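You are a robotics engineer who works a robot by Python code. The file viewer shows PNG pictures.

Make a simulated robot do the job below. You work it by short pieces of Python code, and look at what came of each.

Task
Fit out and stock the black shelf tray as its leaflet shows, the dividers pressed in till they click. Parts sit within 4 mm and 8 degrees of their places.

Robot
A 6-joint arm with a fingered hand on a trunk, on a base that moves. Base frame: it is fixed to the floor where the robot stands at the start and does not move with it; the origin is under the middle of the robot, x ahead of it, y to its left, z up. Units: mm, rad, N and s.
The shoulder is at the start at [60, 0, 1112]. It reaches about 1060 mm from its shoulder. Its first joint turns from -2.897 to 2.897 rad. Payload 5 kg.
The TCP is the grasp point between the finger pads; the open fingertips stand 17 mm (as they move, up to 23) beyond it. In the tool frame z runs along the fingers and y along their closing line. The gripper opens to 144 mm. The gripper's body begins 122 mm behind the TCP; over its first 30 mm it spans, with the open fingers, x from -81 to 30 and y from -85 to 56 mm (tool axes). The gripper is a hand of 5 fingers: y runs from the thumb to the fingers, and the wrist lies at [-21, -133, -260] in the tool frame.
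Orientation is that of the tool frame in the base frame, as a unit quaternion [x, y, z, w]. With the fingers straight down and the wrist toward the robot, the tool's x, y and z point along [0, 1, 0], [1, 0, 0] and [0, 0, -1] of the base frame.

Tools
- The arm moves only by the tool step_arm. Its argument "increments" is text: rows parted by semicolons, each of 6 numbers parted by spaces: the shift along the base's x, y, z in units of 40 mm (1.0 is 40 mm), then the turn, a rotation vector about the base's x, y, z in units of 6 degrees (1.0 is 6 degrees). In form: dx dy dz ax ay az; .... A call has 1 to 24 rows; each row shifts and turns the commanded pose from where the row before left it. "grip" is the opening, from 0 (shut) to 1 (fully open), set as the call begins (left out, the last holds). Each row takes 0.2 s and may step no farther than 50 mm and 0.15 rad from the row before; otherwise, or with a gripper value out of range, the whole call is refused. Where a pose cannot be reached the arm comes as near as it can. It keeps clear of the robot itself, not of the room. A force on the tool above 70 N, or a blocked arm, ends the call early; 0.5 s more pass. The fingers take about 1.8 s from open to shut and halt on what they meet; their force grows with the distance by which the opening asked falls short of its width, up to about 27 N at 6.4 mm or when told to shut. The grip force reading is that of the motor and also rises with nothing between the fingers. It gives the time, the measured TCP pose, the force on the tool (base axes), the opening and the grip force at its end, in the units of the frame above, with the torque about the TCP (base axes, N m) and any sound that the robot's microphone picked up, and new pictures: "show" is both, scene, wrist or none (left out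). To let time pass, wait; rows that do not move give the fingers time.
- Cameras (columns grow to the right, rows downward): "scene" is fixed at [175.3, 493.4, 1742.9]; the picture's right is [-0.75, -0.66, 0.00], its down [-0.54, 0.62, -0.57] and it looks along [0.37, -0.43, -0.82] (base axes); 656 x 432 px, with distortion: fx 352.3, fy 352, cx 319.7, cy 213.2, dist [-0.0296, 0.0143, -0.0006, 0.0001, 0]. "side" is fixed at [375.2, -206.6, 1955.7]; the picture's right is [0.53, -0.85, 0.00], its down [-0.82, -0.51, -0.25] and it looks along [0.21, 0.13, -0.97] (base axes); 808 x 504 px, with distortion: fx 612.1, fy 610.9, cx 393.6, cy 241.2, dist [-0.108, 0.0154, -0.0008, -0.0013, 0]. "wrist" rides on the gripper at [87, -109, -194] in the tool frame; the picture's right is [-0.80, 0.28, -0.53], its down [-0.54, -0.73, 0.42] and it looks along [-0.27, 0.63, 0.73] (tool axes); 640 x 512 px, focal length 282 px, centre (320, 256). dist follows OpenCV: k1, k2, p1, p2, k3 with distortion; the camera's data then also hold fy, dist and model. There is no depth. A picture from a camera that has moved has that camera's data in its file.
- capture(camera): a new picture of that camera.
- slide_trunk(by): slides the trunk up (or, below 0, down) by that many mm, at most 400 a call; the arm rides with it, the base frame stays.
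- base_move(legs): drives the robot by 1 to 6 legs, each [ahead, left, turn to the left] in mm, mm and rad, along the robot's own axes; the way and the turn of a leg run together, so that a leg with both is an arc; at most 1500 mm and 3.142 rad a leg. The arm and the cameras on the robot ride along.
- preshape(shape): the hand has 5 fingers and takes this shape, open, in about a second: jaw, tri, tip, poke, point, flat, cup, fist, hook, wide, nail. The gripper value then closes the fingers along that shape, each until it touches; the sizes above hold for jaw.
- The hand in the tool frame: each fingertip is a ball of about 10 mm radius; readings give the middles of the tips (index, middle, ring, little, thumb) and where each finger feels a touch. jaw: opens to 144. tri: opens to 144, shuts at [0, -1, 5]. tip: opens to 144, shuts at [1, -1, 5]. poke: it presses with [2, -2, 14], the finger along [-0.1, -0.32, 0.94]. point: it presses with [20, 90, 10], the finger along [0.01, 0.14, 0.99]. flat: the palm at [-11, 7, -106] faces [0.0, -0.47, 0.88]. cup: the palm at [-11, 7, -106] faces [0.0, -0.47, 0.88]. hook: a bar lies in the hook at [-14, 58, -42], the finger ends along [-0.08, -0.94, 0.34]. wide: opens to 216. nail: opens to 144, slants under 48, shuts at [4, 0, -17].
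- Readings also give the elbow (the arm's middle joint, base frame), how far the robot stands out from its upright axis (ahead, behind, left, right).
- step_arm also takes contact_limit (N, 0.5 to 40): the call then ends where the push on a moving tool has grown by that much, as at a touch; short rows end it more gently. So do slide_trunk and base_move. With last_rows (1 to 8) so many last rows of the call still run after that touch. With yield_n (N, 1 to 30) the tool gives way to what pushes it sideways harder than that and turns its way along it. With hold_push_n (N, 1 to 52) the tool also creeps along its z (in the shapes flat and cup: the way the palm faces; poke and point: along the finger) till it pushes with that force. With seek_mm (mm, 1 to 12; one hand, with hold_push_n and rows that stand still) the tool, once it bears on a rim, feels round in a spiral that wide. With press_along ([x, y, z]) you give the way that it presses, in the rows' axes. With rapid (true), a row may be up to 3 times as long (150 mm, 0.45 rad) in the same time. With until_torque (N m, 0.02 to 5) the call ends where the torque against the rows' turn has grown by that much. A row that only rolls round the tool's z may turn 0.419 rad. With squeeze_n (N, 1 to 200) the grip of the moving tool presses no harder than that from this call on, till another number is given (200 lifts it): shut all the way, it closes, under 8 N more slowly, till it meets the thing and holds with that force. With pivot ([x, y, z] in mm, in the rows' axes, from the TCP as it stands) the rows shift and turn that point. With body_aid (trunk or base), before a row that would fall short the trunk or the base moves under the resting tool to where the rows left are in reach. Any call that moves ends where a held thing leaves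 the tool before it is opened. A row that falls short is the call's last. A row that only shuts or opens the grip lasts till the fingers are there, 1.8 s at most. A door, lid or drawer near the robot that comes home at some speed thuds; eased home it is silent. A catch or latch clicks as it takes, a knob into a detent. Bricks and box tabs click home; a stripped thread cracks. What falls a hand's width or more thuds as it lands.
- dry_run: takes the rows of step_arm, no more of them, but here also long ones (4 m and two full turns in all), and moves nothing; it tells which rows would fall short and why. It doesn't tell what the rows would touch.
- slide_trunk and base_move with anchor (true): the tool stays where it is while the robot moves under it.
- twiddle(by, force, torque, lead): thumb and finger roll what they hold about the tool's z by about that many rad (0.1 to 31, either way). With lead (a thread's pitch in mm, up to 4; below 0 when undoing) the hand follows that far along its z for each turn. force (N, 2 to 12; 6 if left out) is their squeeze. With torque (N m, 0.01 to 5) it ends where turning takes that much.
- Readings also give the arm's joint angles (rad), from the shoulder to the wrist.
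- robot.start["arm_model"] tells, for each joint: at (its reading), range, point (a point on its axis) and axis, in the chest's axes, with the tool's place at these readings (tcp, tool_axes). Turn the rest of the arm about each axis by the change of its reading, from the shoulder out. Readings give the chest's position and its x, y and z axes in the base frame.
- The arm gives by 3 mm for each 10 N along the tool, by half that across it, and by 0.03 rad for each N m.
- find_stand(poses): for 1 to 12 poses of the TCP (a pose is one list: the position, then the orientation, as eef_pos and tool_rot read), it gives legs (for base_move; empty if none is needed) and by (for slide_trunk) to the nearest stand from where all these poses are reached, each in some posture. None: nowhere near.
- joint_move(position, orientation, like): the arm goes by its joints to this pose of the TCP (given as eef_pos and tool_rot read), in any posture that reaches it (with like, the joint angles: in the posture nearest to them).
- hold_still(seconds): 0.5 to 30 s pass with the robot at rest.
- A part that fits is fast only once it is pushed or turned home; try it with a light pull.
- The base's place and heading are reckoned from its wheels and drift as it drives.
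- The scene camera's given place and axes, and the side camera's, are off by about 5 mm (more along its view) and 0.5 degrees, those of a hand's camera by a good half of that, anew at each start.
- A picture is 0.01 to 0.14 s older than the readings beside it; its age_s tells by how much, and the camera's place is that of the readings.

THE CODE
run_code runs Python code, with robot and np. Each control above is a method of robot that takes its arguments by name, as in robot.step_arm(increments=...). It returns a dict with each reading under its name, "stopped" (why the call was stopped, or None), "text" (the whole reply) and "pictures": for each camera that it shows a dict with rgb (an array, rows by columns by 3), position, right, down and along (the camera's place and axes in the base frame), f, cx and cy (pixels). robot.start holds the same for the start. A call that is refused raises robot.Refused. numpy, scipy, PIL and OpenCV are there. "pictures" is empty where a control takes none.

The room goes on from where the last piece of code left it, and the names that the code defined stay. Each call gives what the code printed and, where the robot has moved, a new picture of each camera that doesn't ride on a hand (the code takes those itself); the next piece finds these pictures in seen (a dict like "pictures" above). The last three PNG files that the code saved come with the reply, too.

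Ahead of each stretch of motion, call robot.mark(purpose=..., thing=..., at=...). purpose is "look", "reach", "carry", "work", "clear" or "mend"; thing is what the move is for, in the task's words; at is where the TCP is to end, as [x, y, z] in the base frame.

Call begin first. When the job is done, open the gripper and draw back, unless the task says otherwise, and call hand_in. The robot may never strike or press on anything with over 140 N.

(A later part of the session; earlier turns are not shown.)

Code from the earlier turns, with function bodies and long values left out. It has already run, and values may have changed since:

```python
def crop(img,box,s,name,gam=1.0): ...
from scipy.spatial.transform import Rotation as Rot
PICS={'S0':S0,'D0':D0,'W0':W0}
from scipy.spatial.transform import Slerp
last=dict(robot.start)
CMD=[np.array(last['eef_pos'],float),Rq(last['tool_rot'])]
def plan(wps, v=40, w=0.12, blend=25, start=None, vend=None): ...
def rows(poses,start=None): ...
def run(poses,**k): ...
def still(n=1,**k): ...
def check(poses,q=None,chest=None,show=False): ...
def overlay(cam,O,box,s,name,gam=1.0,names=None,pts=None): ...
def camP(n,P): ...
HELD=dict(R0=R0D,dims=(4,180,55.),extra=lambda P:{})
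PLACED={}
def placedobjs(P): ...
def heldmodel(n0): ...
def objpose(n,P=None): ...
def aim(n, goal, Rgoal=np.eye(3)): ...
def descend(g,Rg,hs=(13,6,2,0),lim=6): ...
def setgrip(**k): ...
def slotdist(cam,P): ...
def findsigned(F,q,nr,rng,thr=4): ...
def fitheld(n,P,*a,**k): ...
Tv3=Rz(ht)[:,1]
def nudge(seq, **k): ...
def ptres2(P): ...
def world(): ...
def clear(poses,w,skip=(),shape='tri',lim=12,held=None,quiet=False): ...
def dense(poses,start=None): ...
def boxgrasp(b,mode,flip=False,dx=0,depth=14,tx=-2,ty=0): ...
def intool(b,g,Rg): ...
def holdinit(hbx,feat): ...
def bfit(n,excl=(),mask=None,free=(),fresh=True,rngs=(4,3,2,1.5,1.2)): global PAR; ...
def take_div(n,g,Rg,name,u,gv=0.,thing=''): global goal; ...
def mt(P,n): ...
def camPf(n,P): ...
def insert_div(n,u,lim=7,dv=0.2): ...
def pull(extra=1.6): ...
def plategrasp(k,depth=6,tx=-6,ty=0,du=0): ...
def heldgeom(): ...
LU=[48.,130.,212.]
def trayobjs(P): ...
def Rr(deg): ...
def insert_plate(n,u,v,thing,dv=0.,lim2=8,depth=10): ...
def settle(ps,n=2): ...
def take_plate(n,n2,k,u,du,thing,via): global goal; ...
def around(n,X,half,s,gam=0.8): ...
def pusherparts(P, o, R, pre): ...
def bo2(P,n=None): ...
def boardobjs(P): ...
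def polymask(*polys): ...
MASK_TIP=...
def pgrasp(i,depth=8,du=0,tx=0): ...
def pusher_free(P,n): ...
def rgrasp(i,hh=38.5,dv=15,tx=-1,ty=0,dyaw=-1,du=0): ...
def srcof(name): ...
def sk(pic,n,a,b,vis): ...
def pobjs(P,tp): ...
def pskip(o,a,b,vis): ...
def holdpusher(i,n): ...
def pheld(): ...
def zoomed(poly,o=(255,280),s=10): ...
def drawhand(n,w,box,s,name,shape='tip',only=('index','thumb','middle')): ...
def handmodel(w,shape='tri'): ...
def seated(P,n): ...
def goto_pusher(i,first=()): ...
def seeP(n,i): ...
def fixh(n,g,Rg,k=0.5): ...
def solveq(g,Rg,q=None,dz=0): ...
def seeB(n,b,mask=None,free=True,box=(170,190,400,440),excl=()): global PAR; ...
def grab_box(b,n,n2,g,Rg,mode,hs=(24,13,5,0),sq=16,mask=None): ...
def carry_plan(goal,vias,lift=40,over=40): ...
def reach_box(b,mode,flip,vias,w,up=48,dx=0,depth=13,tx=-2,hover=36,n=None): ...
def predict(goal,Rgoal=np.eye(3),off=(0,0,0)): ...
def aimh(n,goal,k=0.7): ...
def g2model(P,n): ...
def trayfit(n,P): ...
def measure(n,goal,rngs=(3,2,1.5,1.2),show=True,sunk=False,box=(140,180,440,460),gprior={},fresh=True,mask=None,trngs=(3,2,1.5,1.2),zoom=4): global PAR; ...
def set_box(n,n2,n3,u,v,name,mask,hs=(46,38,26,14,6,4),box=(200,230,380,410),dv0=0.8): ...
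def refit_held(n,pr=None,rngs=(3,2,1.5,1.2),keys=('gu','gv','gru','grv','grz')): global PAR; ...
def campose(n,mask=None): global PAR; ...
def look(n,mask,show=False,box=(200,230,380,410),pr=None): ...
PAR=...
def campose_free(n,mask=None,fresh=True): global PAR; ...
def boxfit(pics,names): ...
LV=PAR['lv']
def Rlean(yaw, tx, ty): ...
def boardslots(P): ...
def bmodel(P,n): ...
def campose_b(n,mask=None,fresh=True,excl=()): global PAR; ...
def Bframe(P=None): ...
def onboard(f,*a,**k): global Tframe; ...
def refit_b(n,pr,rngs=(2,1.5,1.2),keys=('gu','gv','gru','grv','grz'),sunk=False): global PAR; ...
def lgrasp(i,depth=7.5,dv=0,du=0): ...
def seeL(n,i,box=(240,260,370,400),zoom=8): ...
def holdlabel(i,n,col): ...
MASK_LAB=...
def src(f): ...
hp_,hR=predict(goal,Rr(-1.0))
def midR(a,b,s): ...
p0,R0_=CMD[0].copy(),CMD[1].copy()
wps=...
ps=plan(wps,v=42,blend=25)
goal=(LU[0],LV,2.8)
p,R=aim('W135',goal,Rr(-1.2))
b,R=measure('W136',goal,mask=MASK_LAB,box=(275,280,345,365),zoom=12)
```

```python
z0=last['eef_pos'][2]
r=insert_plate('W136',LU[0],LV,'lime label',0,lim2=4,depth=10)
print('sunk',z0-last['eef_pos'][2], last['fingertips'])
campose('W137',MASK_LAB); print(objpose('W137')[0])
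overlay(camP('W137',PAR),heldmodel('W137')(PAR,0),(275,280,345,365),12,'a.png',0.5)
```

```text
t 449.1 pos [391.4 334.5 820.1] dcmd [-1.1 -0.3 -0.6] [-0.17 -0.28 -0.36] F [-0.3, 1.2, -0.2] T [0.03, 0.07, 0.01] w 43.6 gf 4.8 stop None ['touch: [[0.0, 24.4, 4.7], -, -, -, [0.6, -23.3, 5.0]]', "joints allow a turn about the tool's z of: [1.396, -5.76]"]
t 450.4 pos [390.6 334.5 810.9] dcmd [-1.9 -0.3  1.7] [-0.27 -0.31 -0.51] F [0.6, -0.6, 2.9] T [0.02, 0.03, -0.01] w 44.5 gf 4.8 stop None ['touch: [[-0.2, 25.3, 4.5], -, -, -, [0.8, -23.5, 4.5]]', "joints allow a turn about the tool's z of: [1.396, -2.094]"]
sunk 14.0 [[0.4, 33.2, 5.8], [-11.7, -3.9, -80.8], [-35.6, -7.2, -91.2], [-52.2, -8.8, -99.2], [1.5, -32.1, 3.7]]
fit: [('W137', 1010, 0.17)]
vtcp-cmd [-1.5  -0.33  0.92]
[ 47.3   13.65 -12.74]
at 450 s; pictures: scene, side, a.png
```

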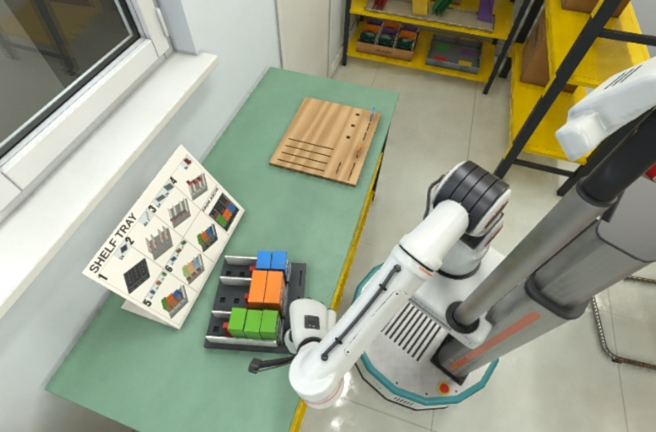

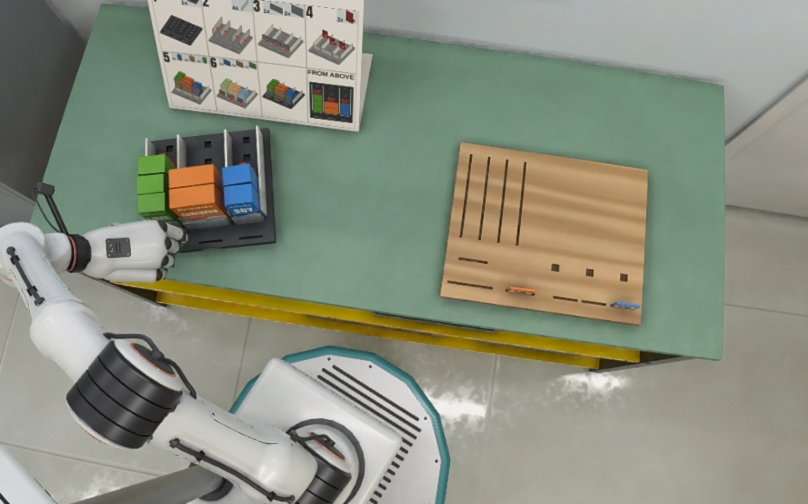

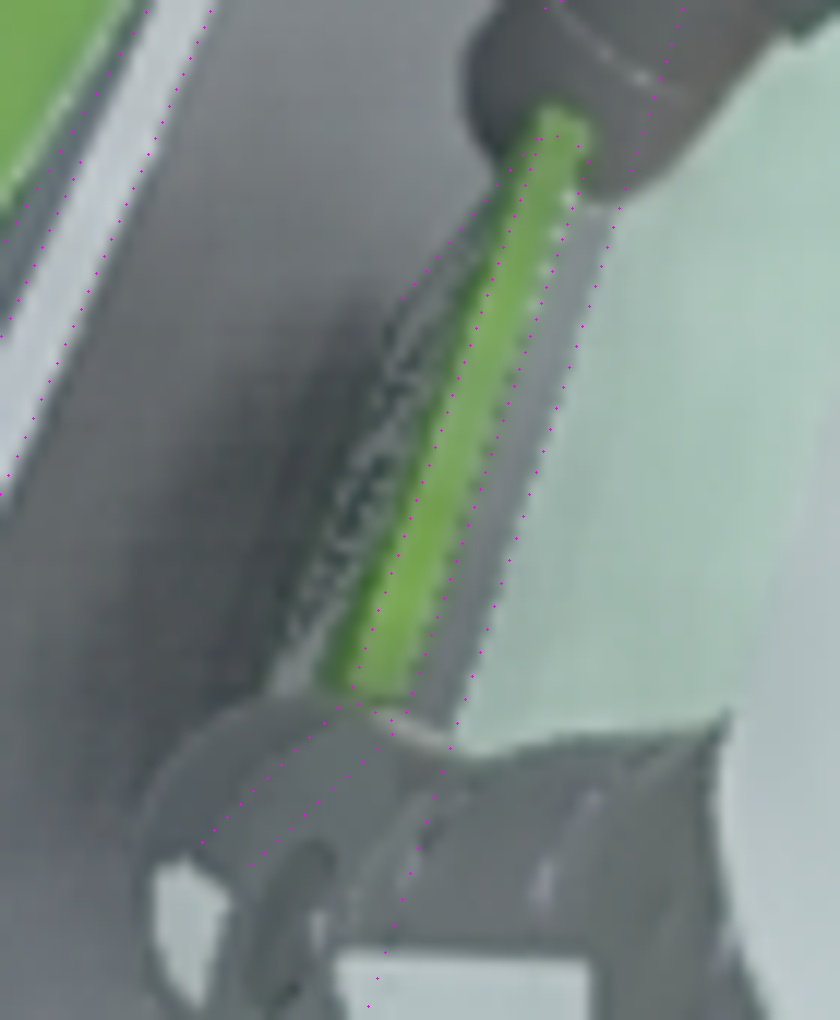

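```python
PLACED['pl0']=(LU[0],LV,48,4,34.3)
O={k:v for k,v in placedobjs(PAR).items() if k=='pl0'}
overlay(camP('W137',PAR),O,(275,280,345,365),12,'a.png',0.5)
g,Rg=lgrasp(1)
p0,R0_=CMD[0].copy(),CMD[1].copy()
hov=g+[0,0,25]
wps=[(p0+[0,0,50]-Tv3*4,R0_),(np.array([510,170,905.]),midR(R0_,Rg,.3)),(np.array([630,-40,905.]),midR(R0_,Rg,.6)),(hov+[0,0,30],Rg),(hov,Rg)]
ps=plan(wps,v=45,blend=22)
check(ps); clear(ps,56,shape='tip',lim=25); clear((g,Rg),56,shape='tip',lim=25)
```

```text
20 rows; max err 0.0 max dq [0.12 0.08 0.09 0.05 0.09 0.08] min|q5| 0.66 end [ 0.16 -0.01  2.3  -1.17  0.66  1.71]
clearance {'L1': (11.6, 'thumb0', 19), 'pf0': (23.3, 'index0', 0), 'pf1': (22.1, 'index0', 0), 'pl0': (10.1, 'thumb0', 0)}
clearance {'board': (15.3, 'thumb0', 0), 'L1': (3.5, 'thumb0', 0)}
at 450 s; pictures: a.png
```

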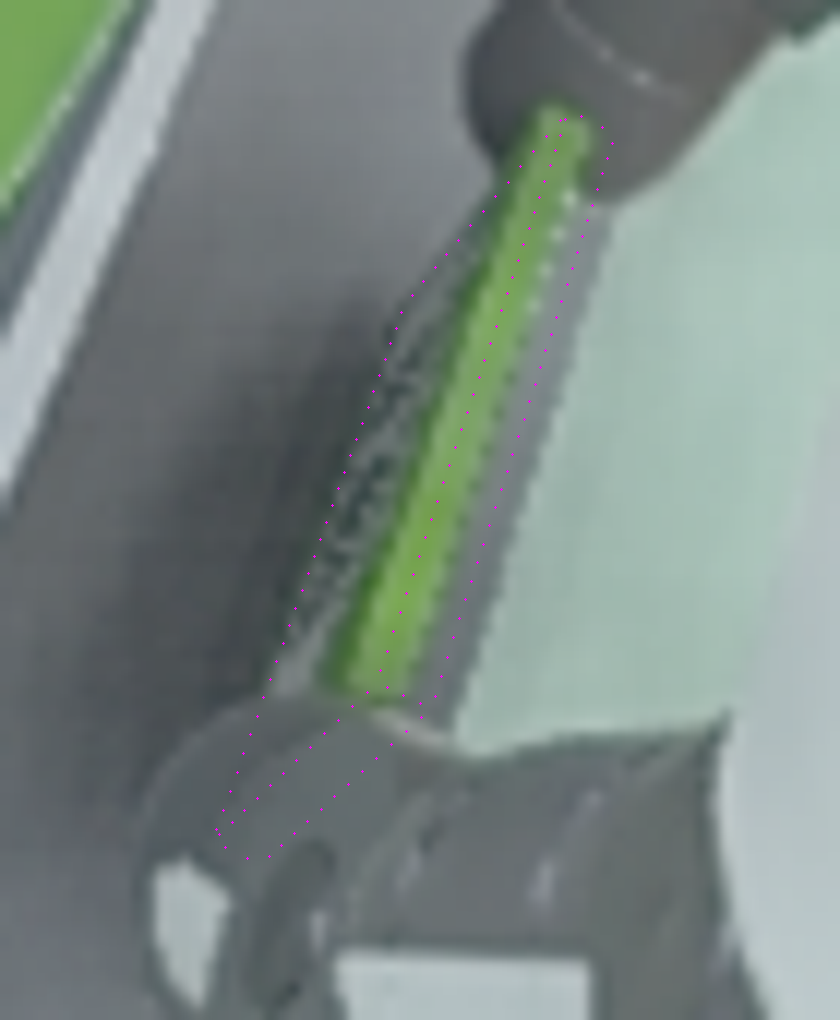

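```python
robot.mark(purpose='clear',thing='lime label',at=list(CMD[0]+[0,0,50]))
r=still(1,grip=0.395)
HELD.clear()
campose_free('W138',MASK_TIP)
O={k:v for k,v in placedobjs(PAR).items() if k=='pl0'}
overlay(camP('W138',PAR),O,(275,280,345,365),12,'a.png',0.5)
print(last['fingertips'])
```

```text
t 451.9 pos [392.2 336.1 808.6] dcmd [-0.3  1.3 -0.6] [-0.17 -0.28 -0.36] F [0.0, 0.8, -0.1] T [-0.02, 0.01, 0.02] w 55.6 gf 0.1 stop None ['mean force: [-0.01, -0.22, 0.52]', "joints allow a turn about the tool's z of: [1.396, -2.094]"]
fit: [('W138', 961, 0.18)]
[[-0.1, 38.5, 6.0], [-12.0, -5.1, -67.9], [-35.6, -10.9, -81.1], [-52.9, -10.0, -90.3], [0.0, -39.4, 4.0]]
at 452 s; pictures: scene, side, a.png
```

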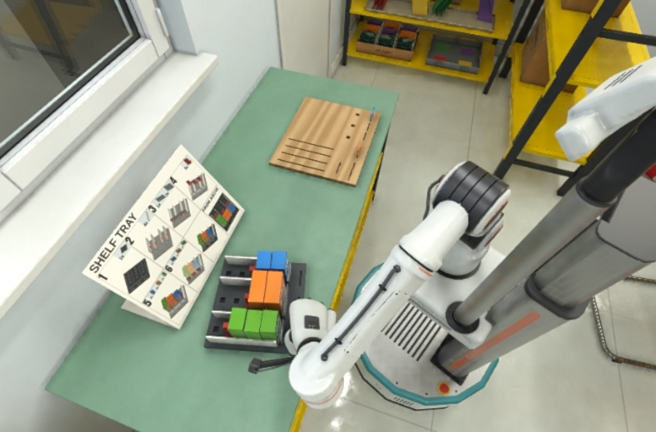

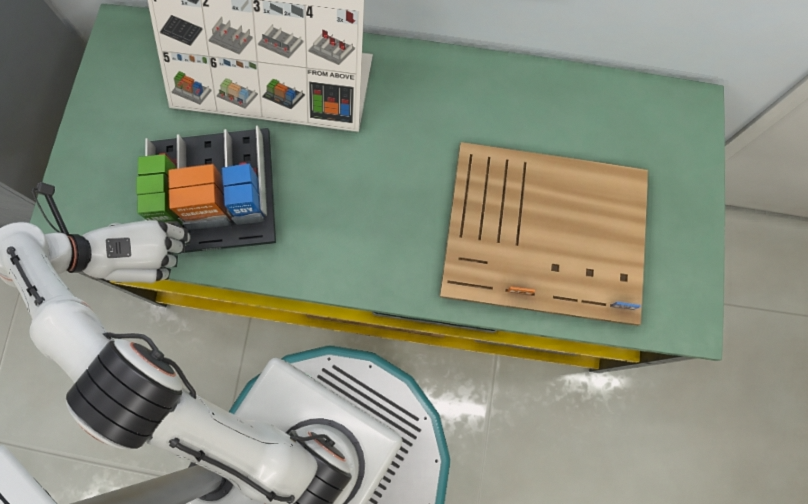

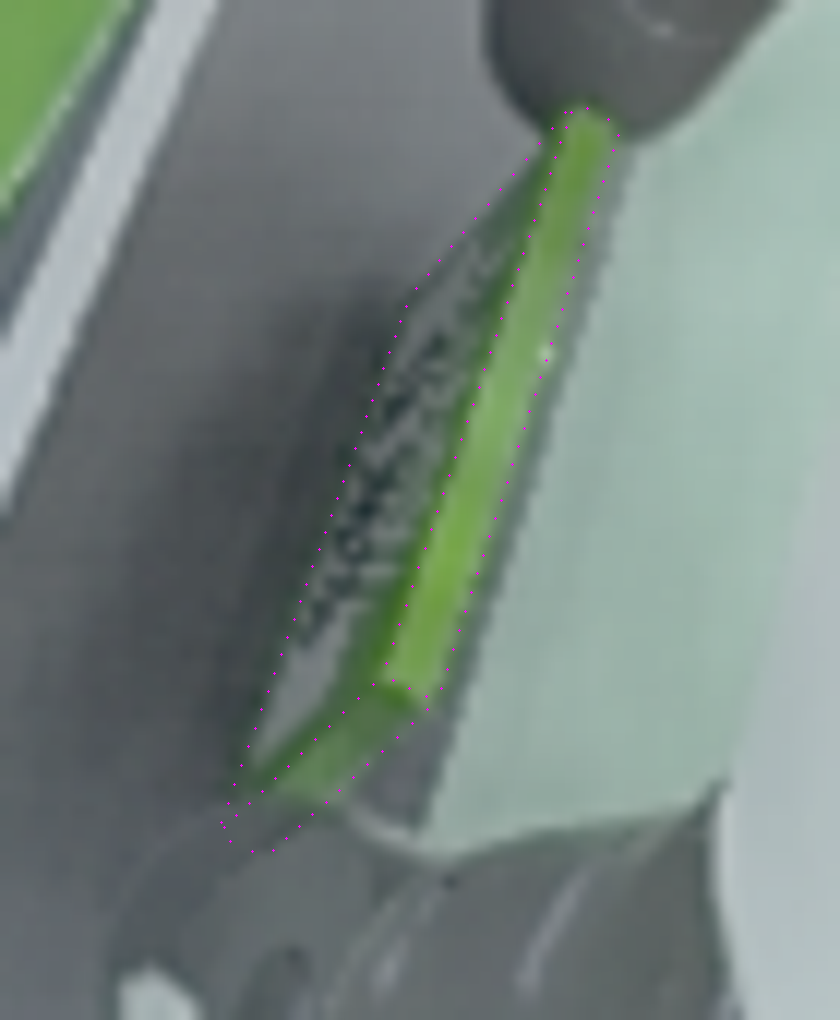

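```python
run(ps[:3]) if False else None
robot.mark(purpose='reach',thing='orange label',at=list(g))
r=run(ps)
d=seeL('W139',1,box=(230,260,370,420),zoom=7)
```

```text
t 456.4 pos [ 676.1 -311.1  834.3] dcmd [-2.7 -0.8  1.5] [-0.18 -0.25 -0.48] F [0.1, -0.2, 0.6] T [0.0, -0.05, -0.02] w 55.8 gf 0.0 stop None ["joints allow a turn about the tool's z of: [2.967, -0.524]"]
fit: [('W139', 1374, 0.42)]
vtcp-cmd [-2.44 -1.82  0.8 ] [-0.24 -0.12 -0.3 ]
tips vs label [[38.96, -3.7, 18.51], [-39.15, -3.28, 17.96]] read [[-0.1, 38.5, 6.0], [-0.4, -39.6, 4.0]]
at 456 s; pictures: scene, side, a.png
```

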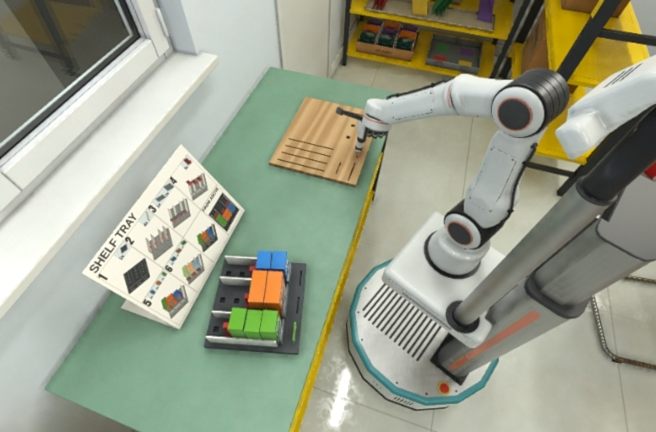

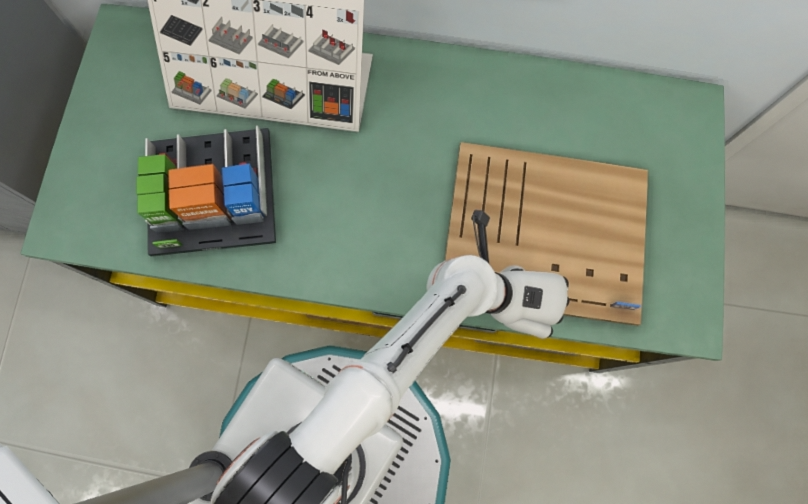

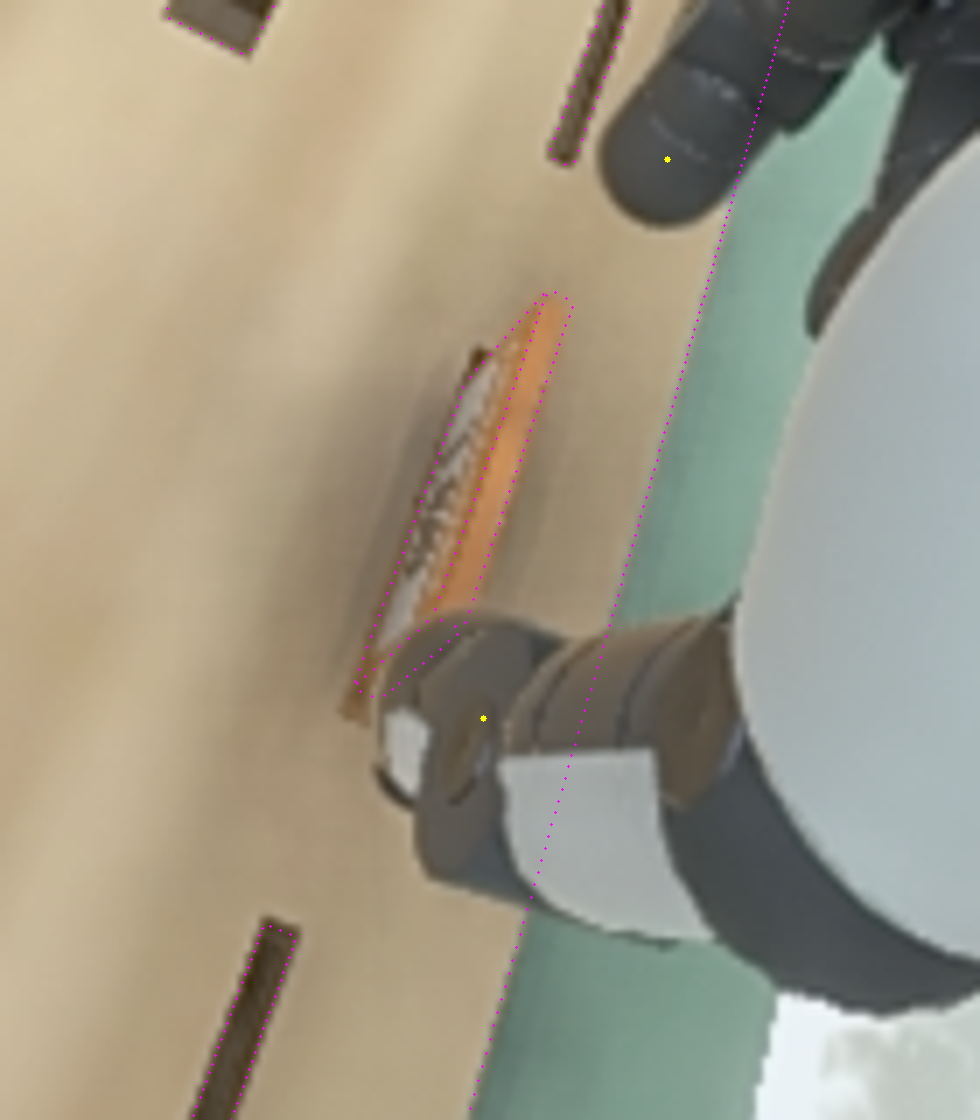

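```python
g1,R1=fixh('W139',g,Rg,0.8); descend(g1,R1,hs=(15,7,2,0),lim=3)
d=seeL('W140',1)
```

```text
t 458.7 pos [ 679.5 -310.   807.4] dcmd [-1.3 -1.1  0.2] [-0.35 -0.36 -0.3 ] F [0.6, -0.4, 0.0] T [0.04, 0.03, -0.03] w 55.8 gf 0.0 stop None ["joints allow a turn about the tool's z of: [2.967, -0.524]"]
fit: [('W140', 1338, 0.41)]
vtcp-cmd [-1.49 -1.24 -0.44] [-0.58 -0.24 -0.19]
tips vs label [[38.2, 0.04, -8.31], [-39.91, -0.12, -8.98]] read [[-0.1, 38.5, 6.0], [-0.4, -39.6, 4.0]]
at 459 s; pictures: scene, side, a.png
```

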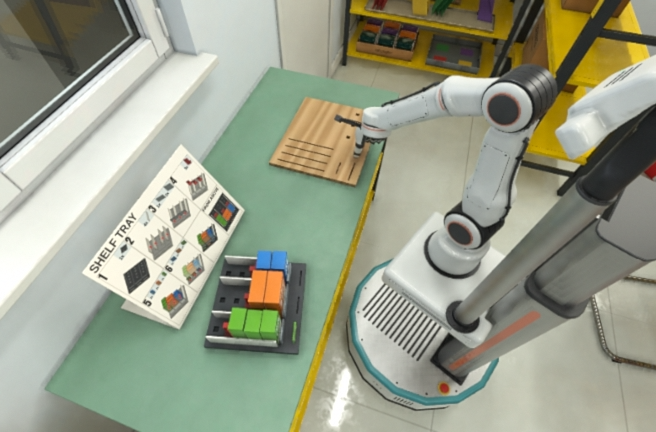

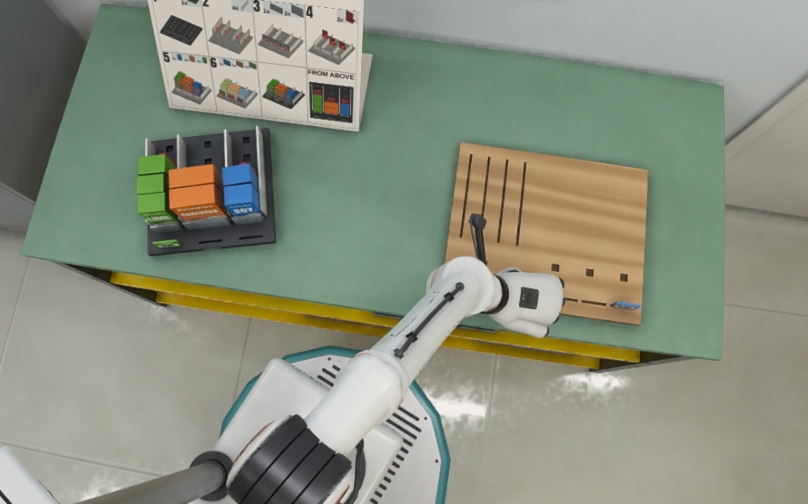

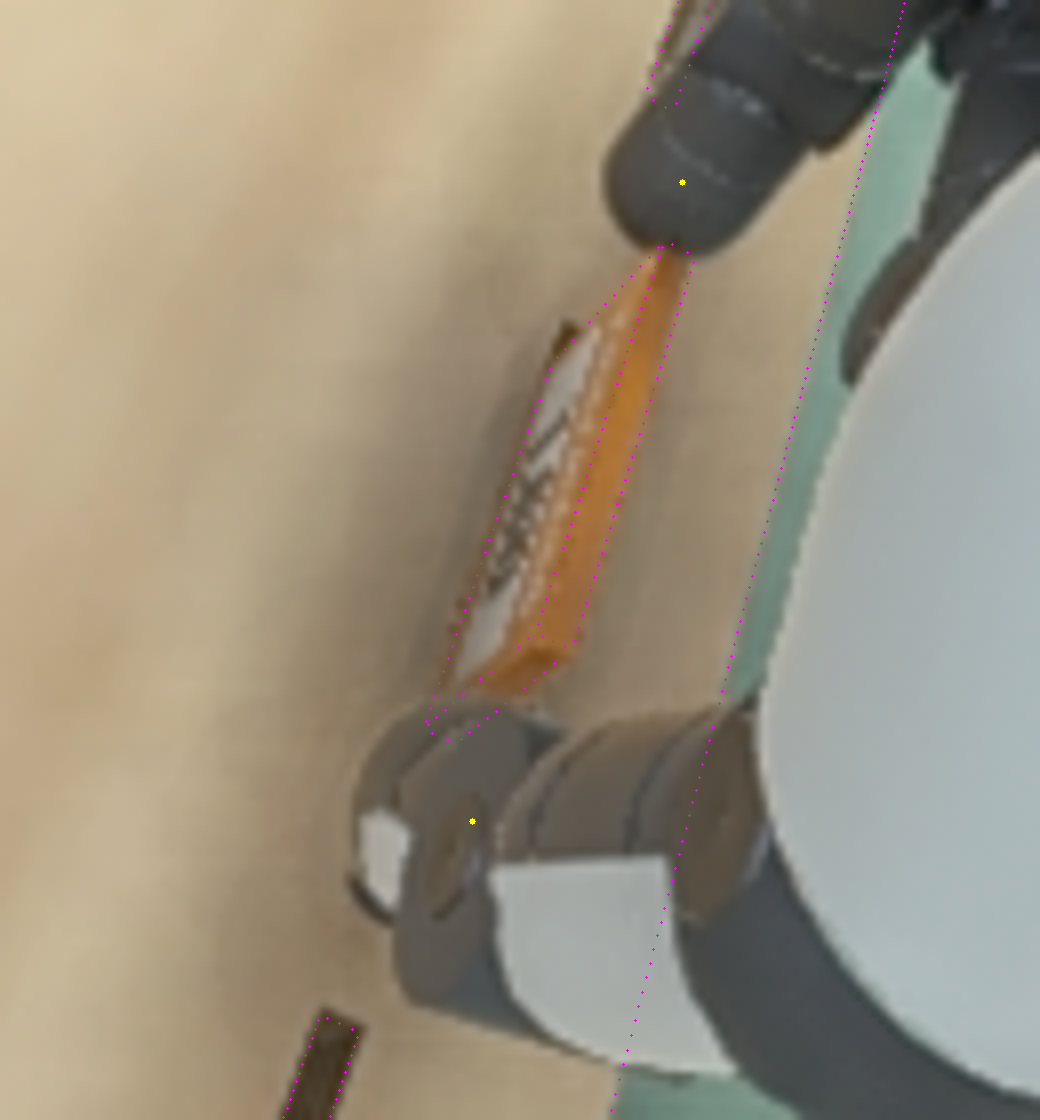

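```python
r=still(1,grip=0.0,squeeze_n=5)
d=seeL('W141',1)
```

```text
t 460.0 pos [ 679.4 -310.   807.3] dcmd [-1.4 -1.1  0.1] [-0.37 -0.25 -0.3 ] F [0.4, -0.5, 1.3] T [-0.02, 0.01, -0.02] w 43.9 gf 5.2 stop None ['mean force: [-0.04, 0.11, -0.13]', 'touch: [[0.5, 23.5, 4.5], -, -, -, [0.1, -25.5, 3.7]]', "joints allow a turn about the tool's z of: [2.967, -0.524]"]
fit: [('W141', 1339, 0.41)]
vtcp-cmd [-1.66 -1.25 -0.51] [-0.58 -0.22 -0.19]
tips vs label [[30.65, -0.04, -8.55], [-34.56, -0.32, -8.91]] read [[-0.4, 31.0, 6.1], [-0.5, -34.2, 3.9]]
at 460 s; pictures: scene, side, a.png
```

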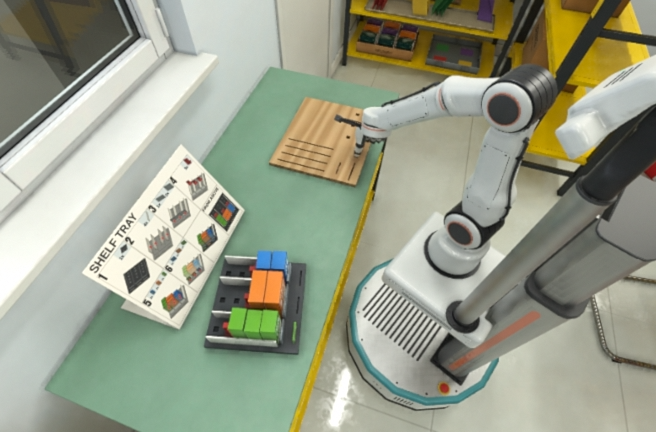

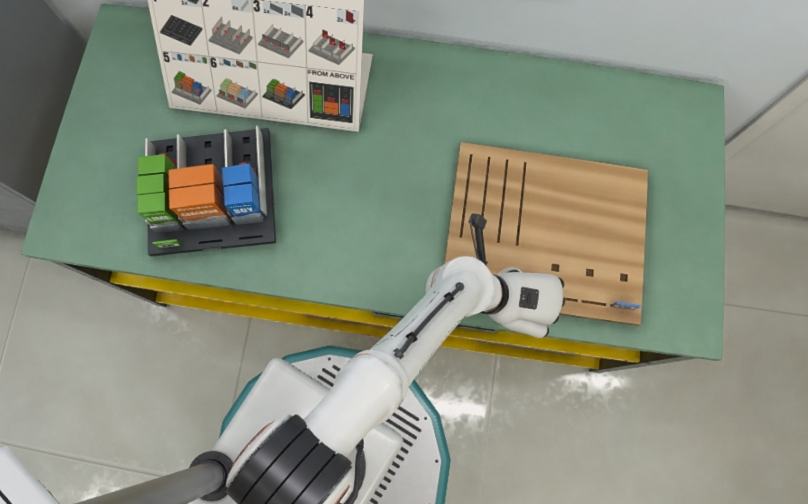

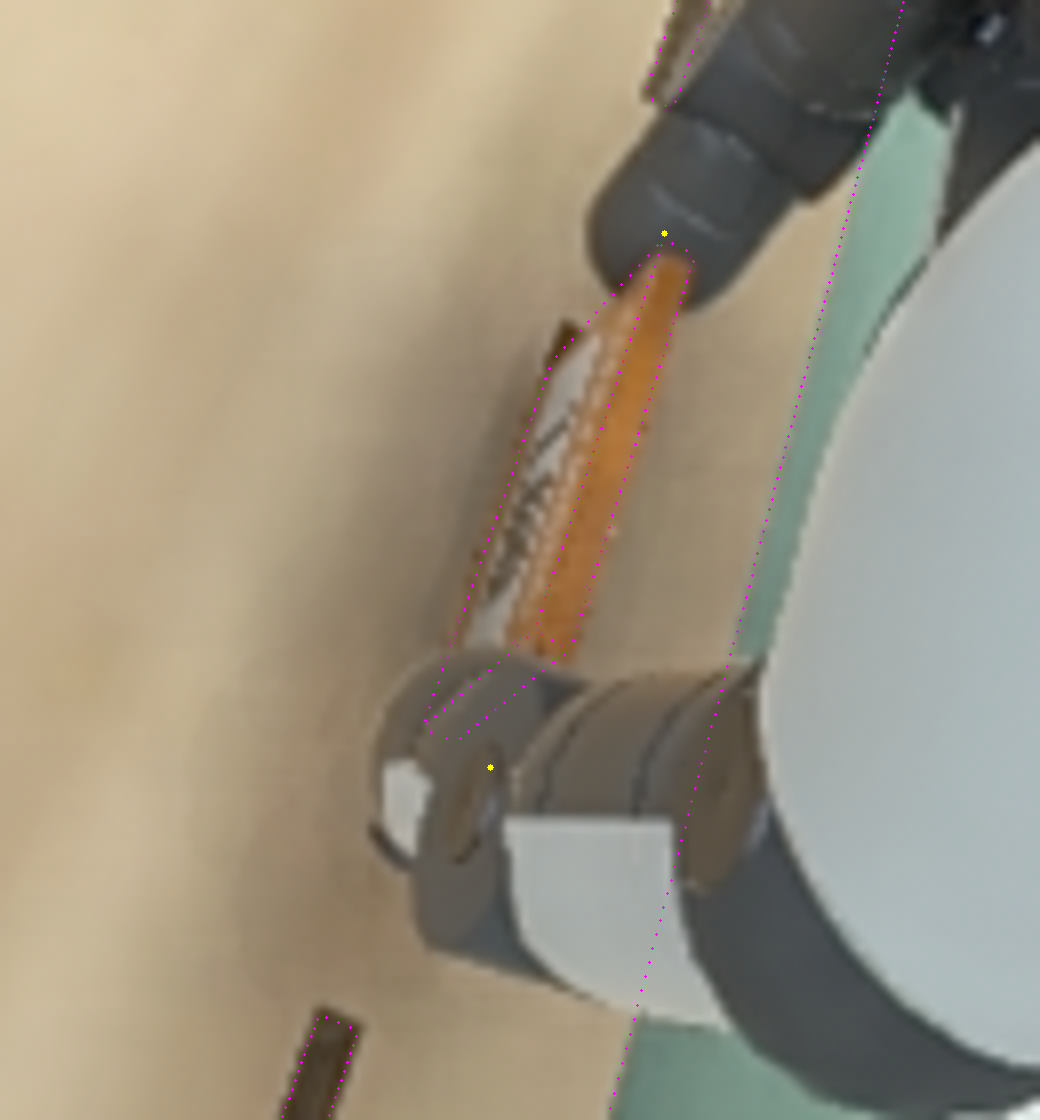

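```python
holdlabel(1,'W141','orange')
setgrip(gu=PAR['gu']-1.2)
goal=(LU[1],LV,8.5)
hp_,hR=predict(goal,Rr(-1.0),off=(-1.2,-0.8,0))
p0,R0_=CMD[0].copy(),CMD[1].copy()
lift=[(p0+[0,0,h],R0_) for h in (3,8,14)]
wps=[(p0+[0,0,62],R0_),(np.array([640,-90,905.]),midR(R0_,hR,.35)),(np.array([555,115,905.]),midR(R0_,hR,.7)),(hp_+[0,0,62]-Tv3*12,hR),(hp_,hR)]
ps=plan(wps,v=42,blend=25,start=lift[-1])
check(lift+ps); c=clear(ps,45,shape='tip',held=heldgeom(),lim=30)
assert c>3
robot.mark(purpose='carry',thing='orange label',at=list(hp_))
r=run(lift)
if not r['stopped'] and 41<r['gripper_width']<48 and abs(r['force'][2])<3:
    r=run(ps)
    b,R=measure('W142',goal,mask=MASK_LAB,box=(265,265,365,375),zoom=9)
    print(last['fingertips'])
```

```text
[0.47, 1.03, 4.22, 0.0, 0.0, 0.0]
23 rows; max err 0.0 max dq [0.11 0.06 0.06 0.07 0.09 0.11] min|q5| 0.62 end [-1.36  0.35  1.88 -1.1   1.62  2.13]
clearance {'board': (26.2, 'held', 0), 'tray': (8.1, 'held', 19), 'pf0': (24.3, 'thumb0', 19), 'pf1': (17.4, 'thumb0', 19), 'pf2': (25.7, 'index0', 19), 'bR1': (25.0, 'index2', 19), 'bM1': (23.0, 'thumb0', 19), 'pl0': (15.2, 'thumb0', 19), 'bench': (25.9, 'held', 19)}
t 461.0 pos [ 679.9 -309.3  820.9] dcmd [-0.9 -0.4 -0.3] [-0.49 -0.27 -0.2 ] F [-0.2, 0.2, 0.4] T [-0.03, 0.03, -0.01] w 44.0 gf 5.1 stop None ['touch: [[-0.5, 23.0, 5.2], -, -, -, [-0.3, -24.6, 3.9]]', "joints allow a turn about the tool's z of: [2.967, -0.524]"]
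t 466.0 pos [441.1 269.9 826.9] dcmd [-2.9  1.1 -0.5] [ 0.08 -0.23 -0.52] F [-0.3, -1.1, -0.3] T [0.01, 0.05, 0.0] w 44.3 gf 4.5 stop None ['touch: [[-0.9, 22.8, 5.0], -, -, -, [-0.9, -24.8, 3.6]]', "joints allow a turn about the tool's z of: [1.571, -1.92]"]
fit: [('W142', 971, 0.14)]
held (108, 0.19, 0.8) grip [-0.5, 0.93, 3.56, 0.13, 0.26, 0.29] | bottom off [-1.96 -0.25  6.88] rot [ 0.19 -1.16 -0.1 ] | vtcp-cmd [-2.84  0.85 -0.96]
[[-0.4, 31.0, 6.1], [-11.9, -3.5, -80.9], [-35.3, -7.0, -91.4], [-51.5, -9.1, -97.8], [-0.5, -34.2, 3.9]]
at 466 s; pictures: scene, side, a.png
```

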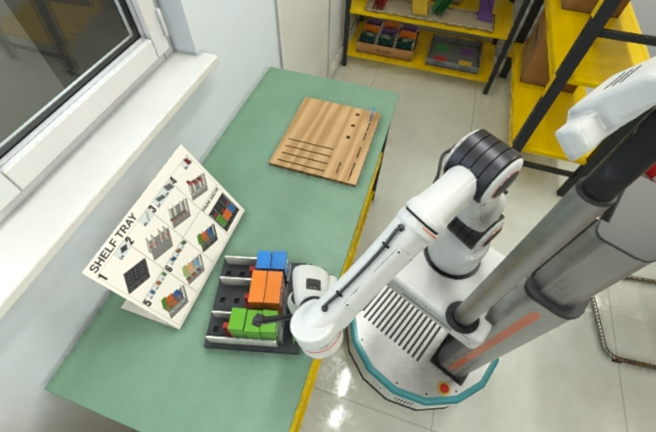

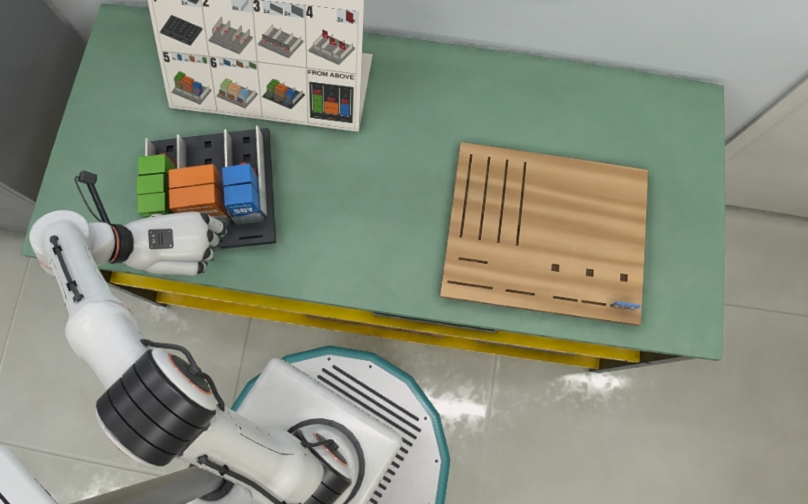

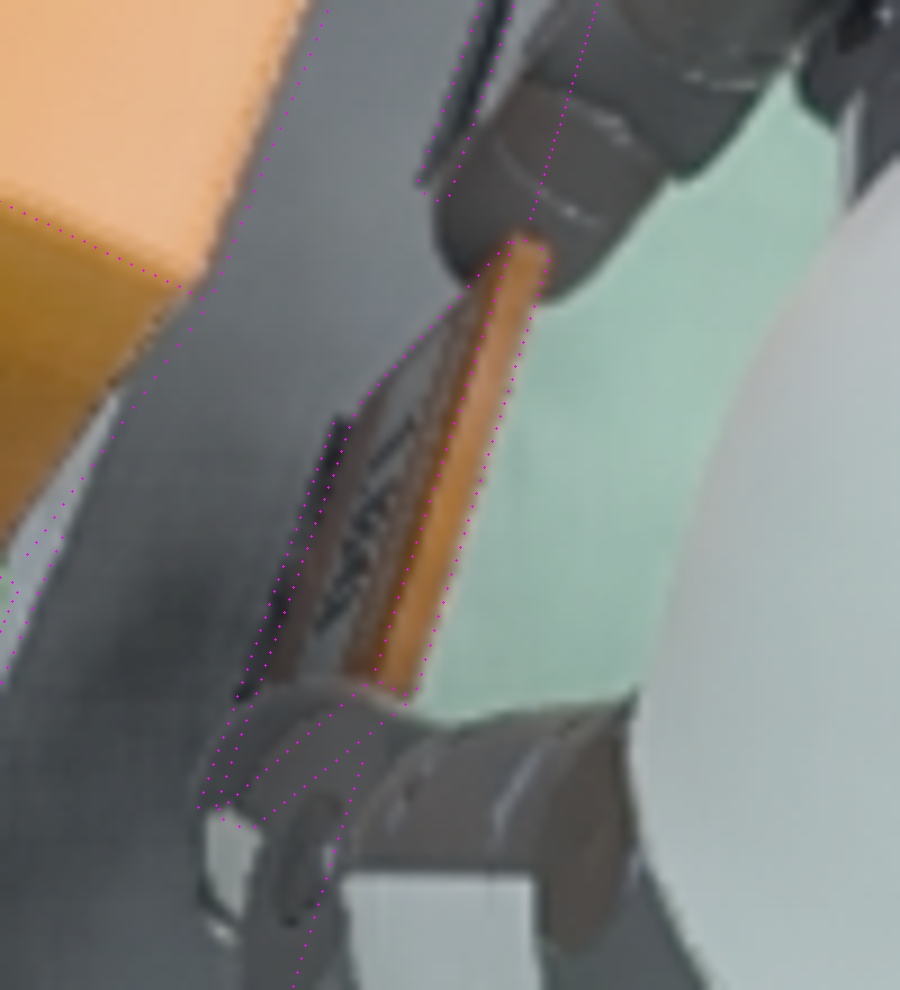

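```python
goal=(LU[1],LV,2.6)
p,R=aim('W142',goal,Rr(-1.3))
print(p-CMD[0])
r=run([((CMD[0]+p)/2,midR(CMD[1],R,.5)),(p,R)],contact_limit=3)
b,R=measure('W143',goal,mask=MASK_LAB,box=(275,280,345,365),zoom=12)
crop(PICS['W143']['rgb'],(275,280,345,365),12,'b.png',0.5)
```

```text
[ 1.44 -1.24 -4.28]
t 466.7 pos [444.2 267.5 822.3] dcmd [-1.2 -0.1 -0.8] [ 0.31 -0.3  -0.62] F [0.8, 0.4, 0.3] T [0.01, -0.02, 0.01] w 44.0 gf 5.0 stop None ['touch: [[0.0, 23.5, 4.4], -, -, -, [-0.6, -24.8, 3.8]]', "joints allow a turn about the tool's z of: [1.571, -5.585]"]
fit: [('W143', 951, 0.16)]
held (89, 0.21, 0.84) grip [-0.11, 1.02, 3.31, -0.26, 0.08, 0.07] | bottom off [ 0.92 -0.19  2.52] rot [-0.19 -1.19 -0.33] | vtcp-cmd [-2.57  0.31 -0.8 ]
at 467 s; pictures: scene, side, a.png, b.png
```

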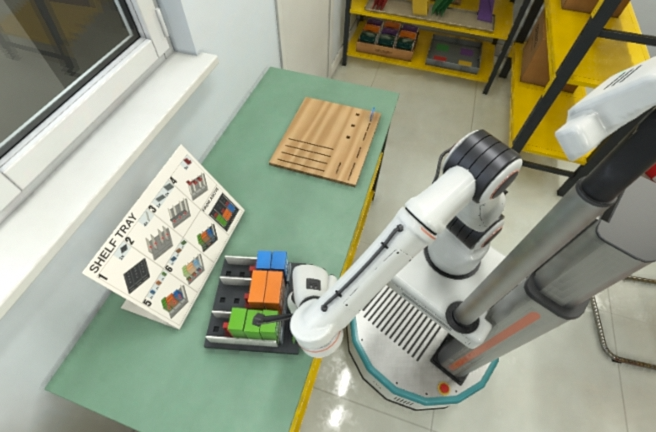

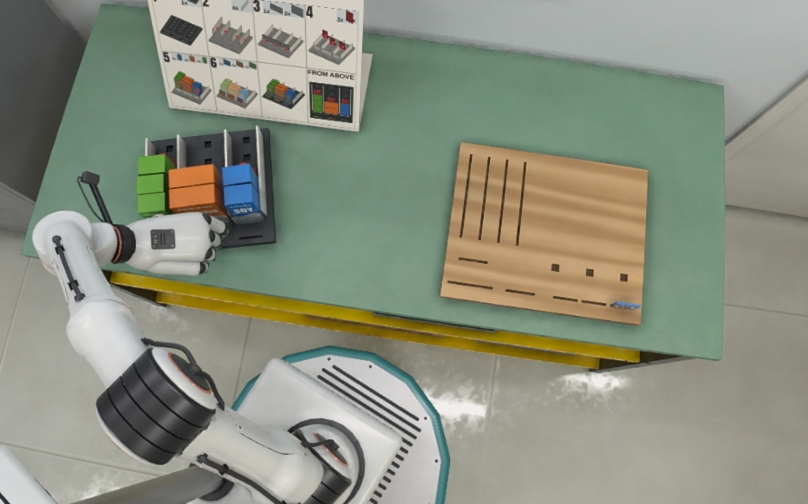

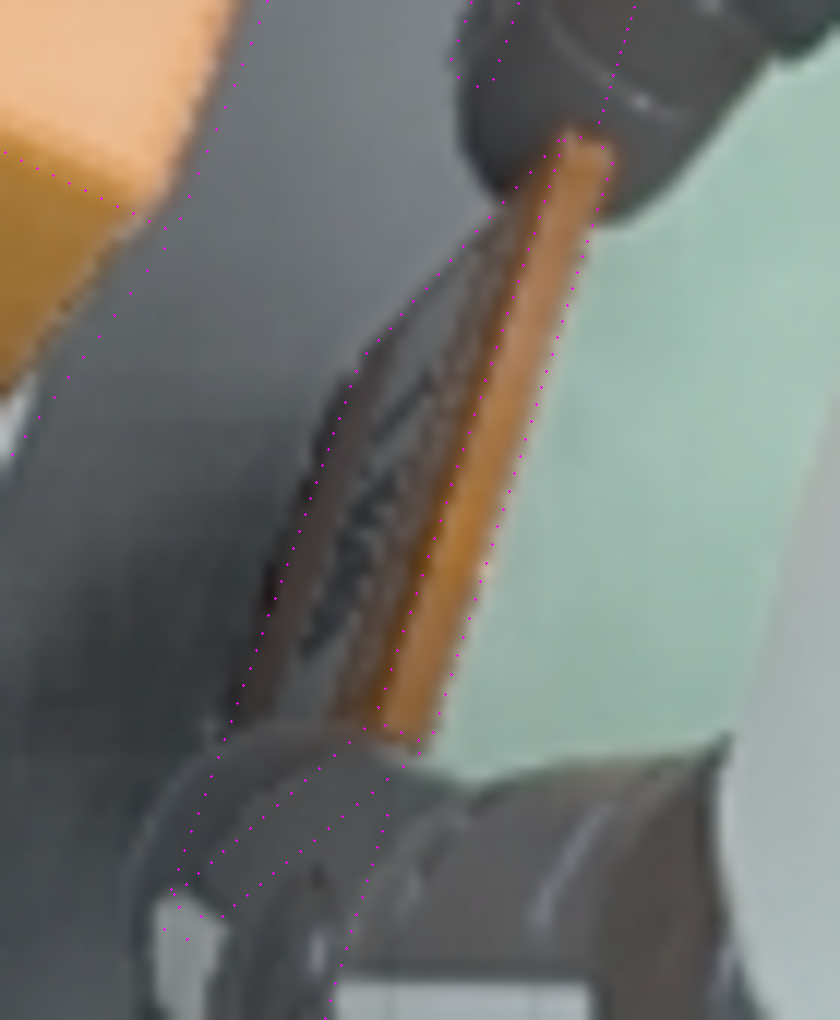

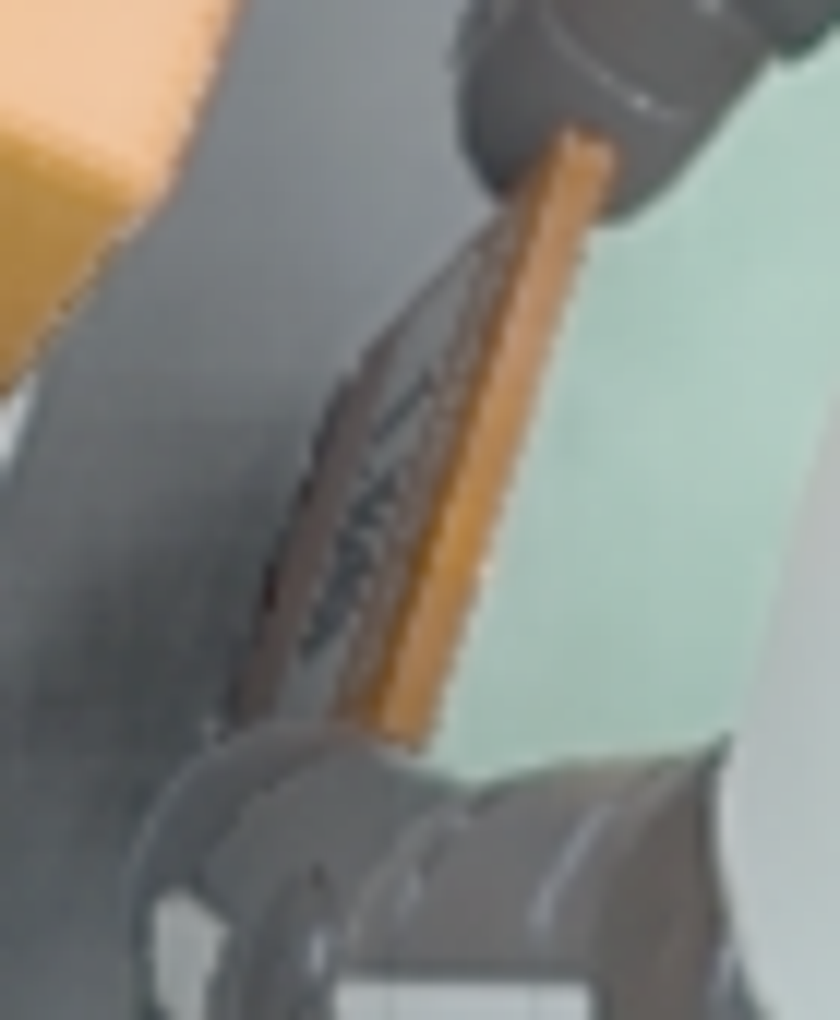

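```python
z0=last['eef_pos'][2]
r=insert_plate('W143',LU[1]+0.2,LV,'orange label',0,lim2=4,depth=9)
print('sunk',z0-last['eef_pos'][2], last['fingertips'])
campose('W144',MASK_LAB); print(objpose('W144')[0])
PLACED['pl1']=(LU[1],LV,48,4,34.3)
O={k:v for k,v in placedobjs(PAR).items() if k=='pl1'}
overlay(camP('W144',PAR),O,(275,280,345,365),12,'a.png',0.5)
```

```text
t 468.0 pos [443.6 268.3 816. ] dcmd [-1.9  0.8 -1.6] [-0.47 -0.42 -0.43] F [-0.1, -0.1, 0.7] T [0.01, 0.02, 0.0] w 44.0 gf 5.0 stop None ['touch: [[-0.1, 23.5, 4.3], -, -, -, [0.4, -24.0, 3.8]]', "joints allow a turn about the tool's z of: [1.571, -1.92]"]
t 469.9 pos [442.2 267.4 807.6] dcmd [-3.3 -0.1  0.5] [-0.47 -0.42 -0.43] F [-0.1, -0.6, 2.0] T [0.03, -0.02, -0.02] w 44.0 gf 4.7 stop stopped in row 5: the force on the tool changed by as much as was asked; the commanded pose now lies on the row's line, as far along as the tool got ['touch: [[0.4, 22.7, 5.0], -, -, -, [1.3, -25.7, 5.1]]', "joints allow a turn about the tool's z of: [1.571, -1.92]", "stopped in row 5: the force on the tool changed by as much as was asked; the commanded pose now lies on the row's line, as far along as the tool got"]
sunk 14.699999999999932 [[-0.4, 31.0, 6.1], [-11.9, -3.5, -80.9], [-35.3, -7.0, -91.4], [-51.5, -9.1, -97.8], [0.7, -33.7, 4.4]]
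fit: [('W144', 780, 0.12)]
vtcp-cmd [ 0.84 -0.3  -0.25]
[131.25  12.45 -12.41]
at 470 s; pictures: scene, side, a.png
```

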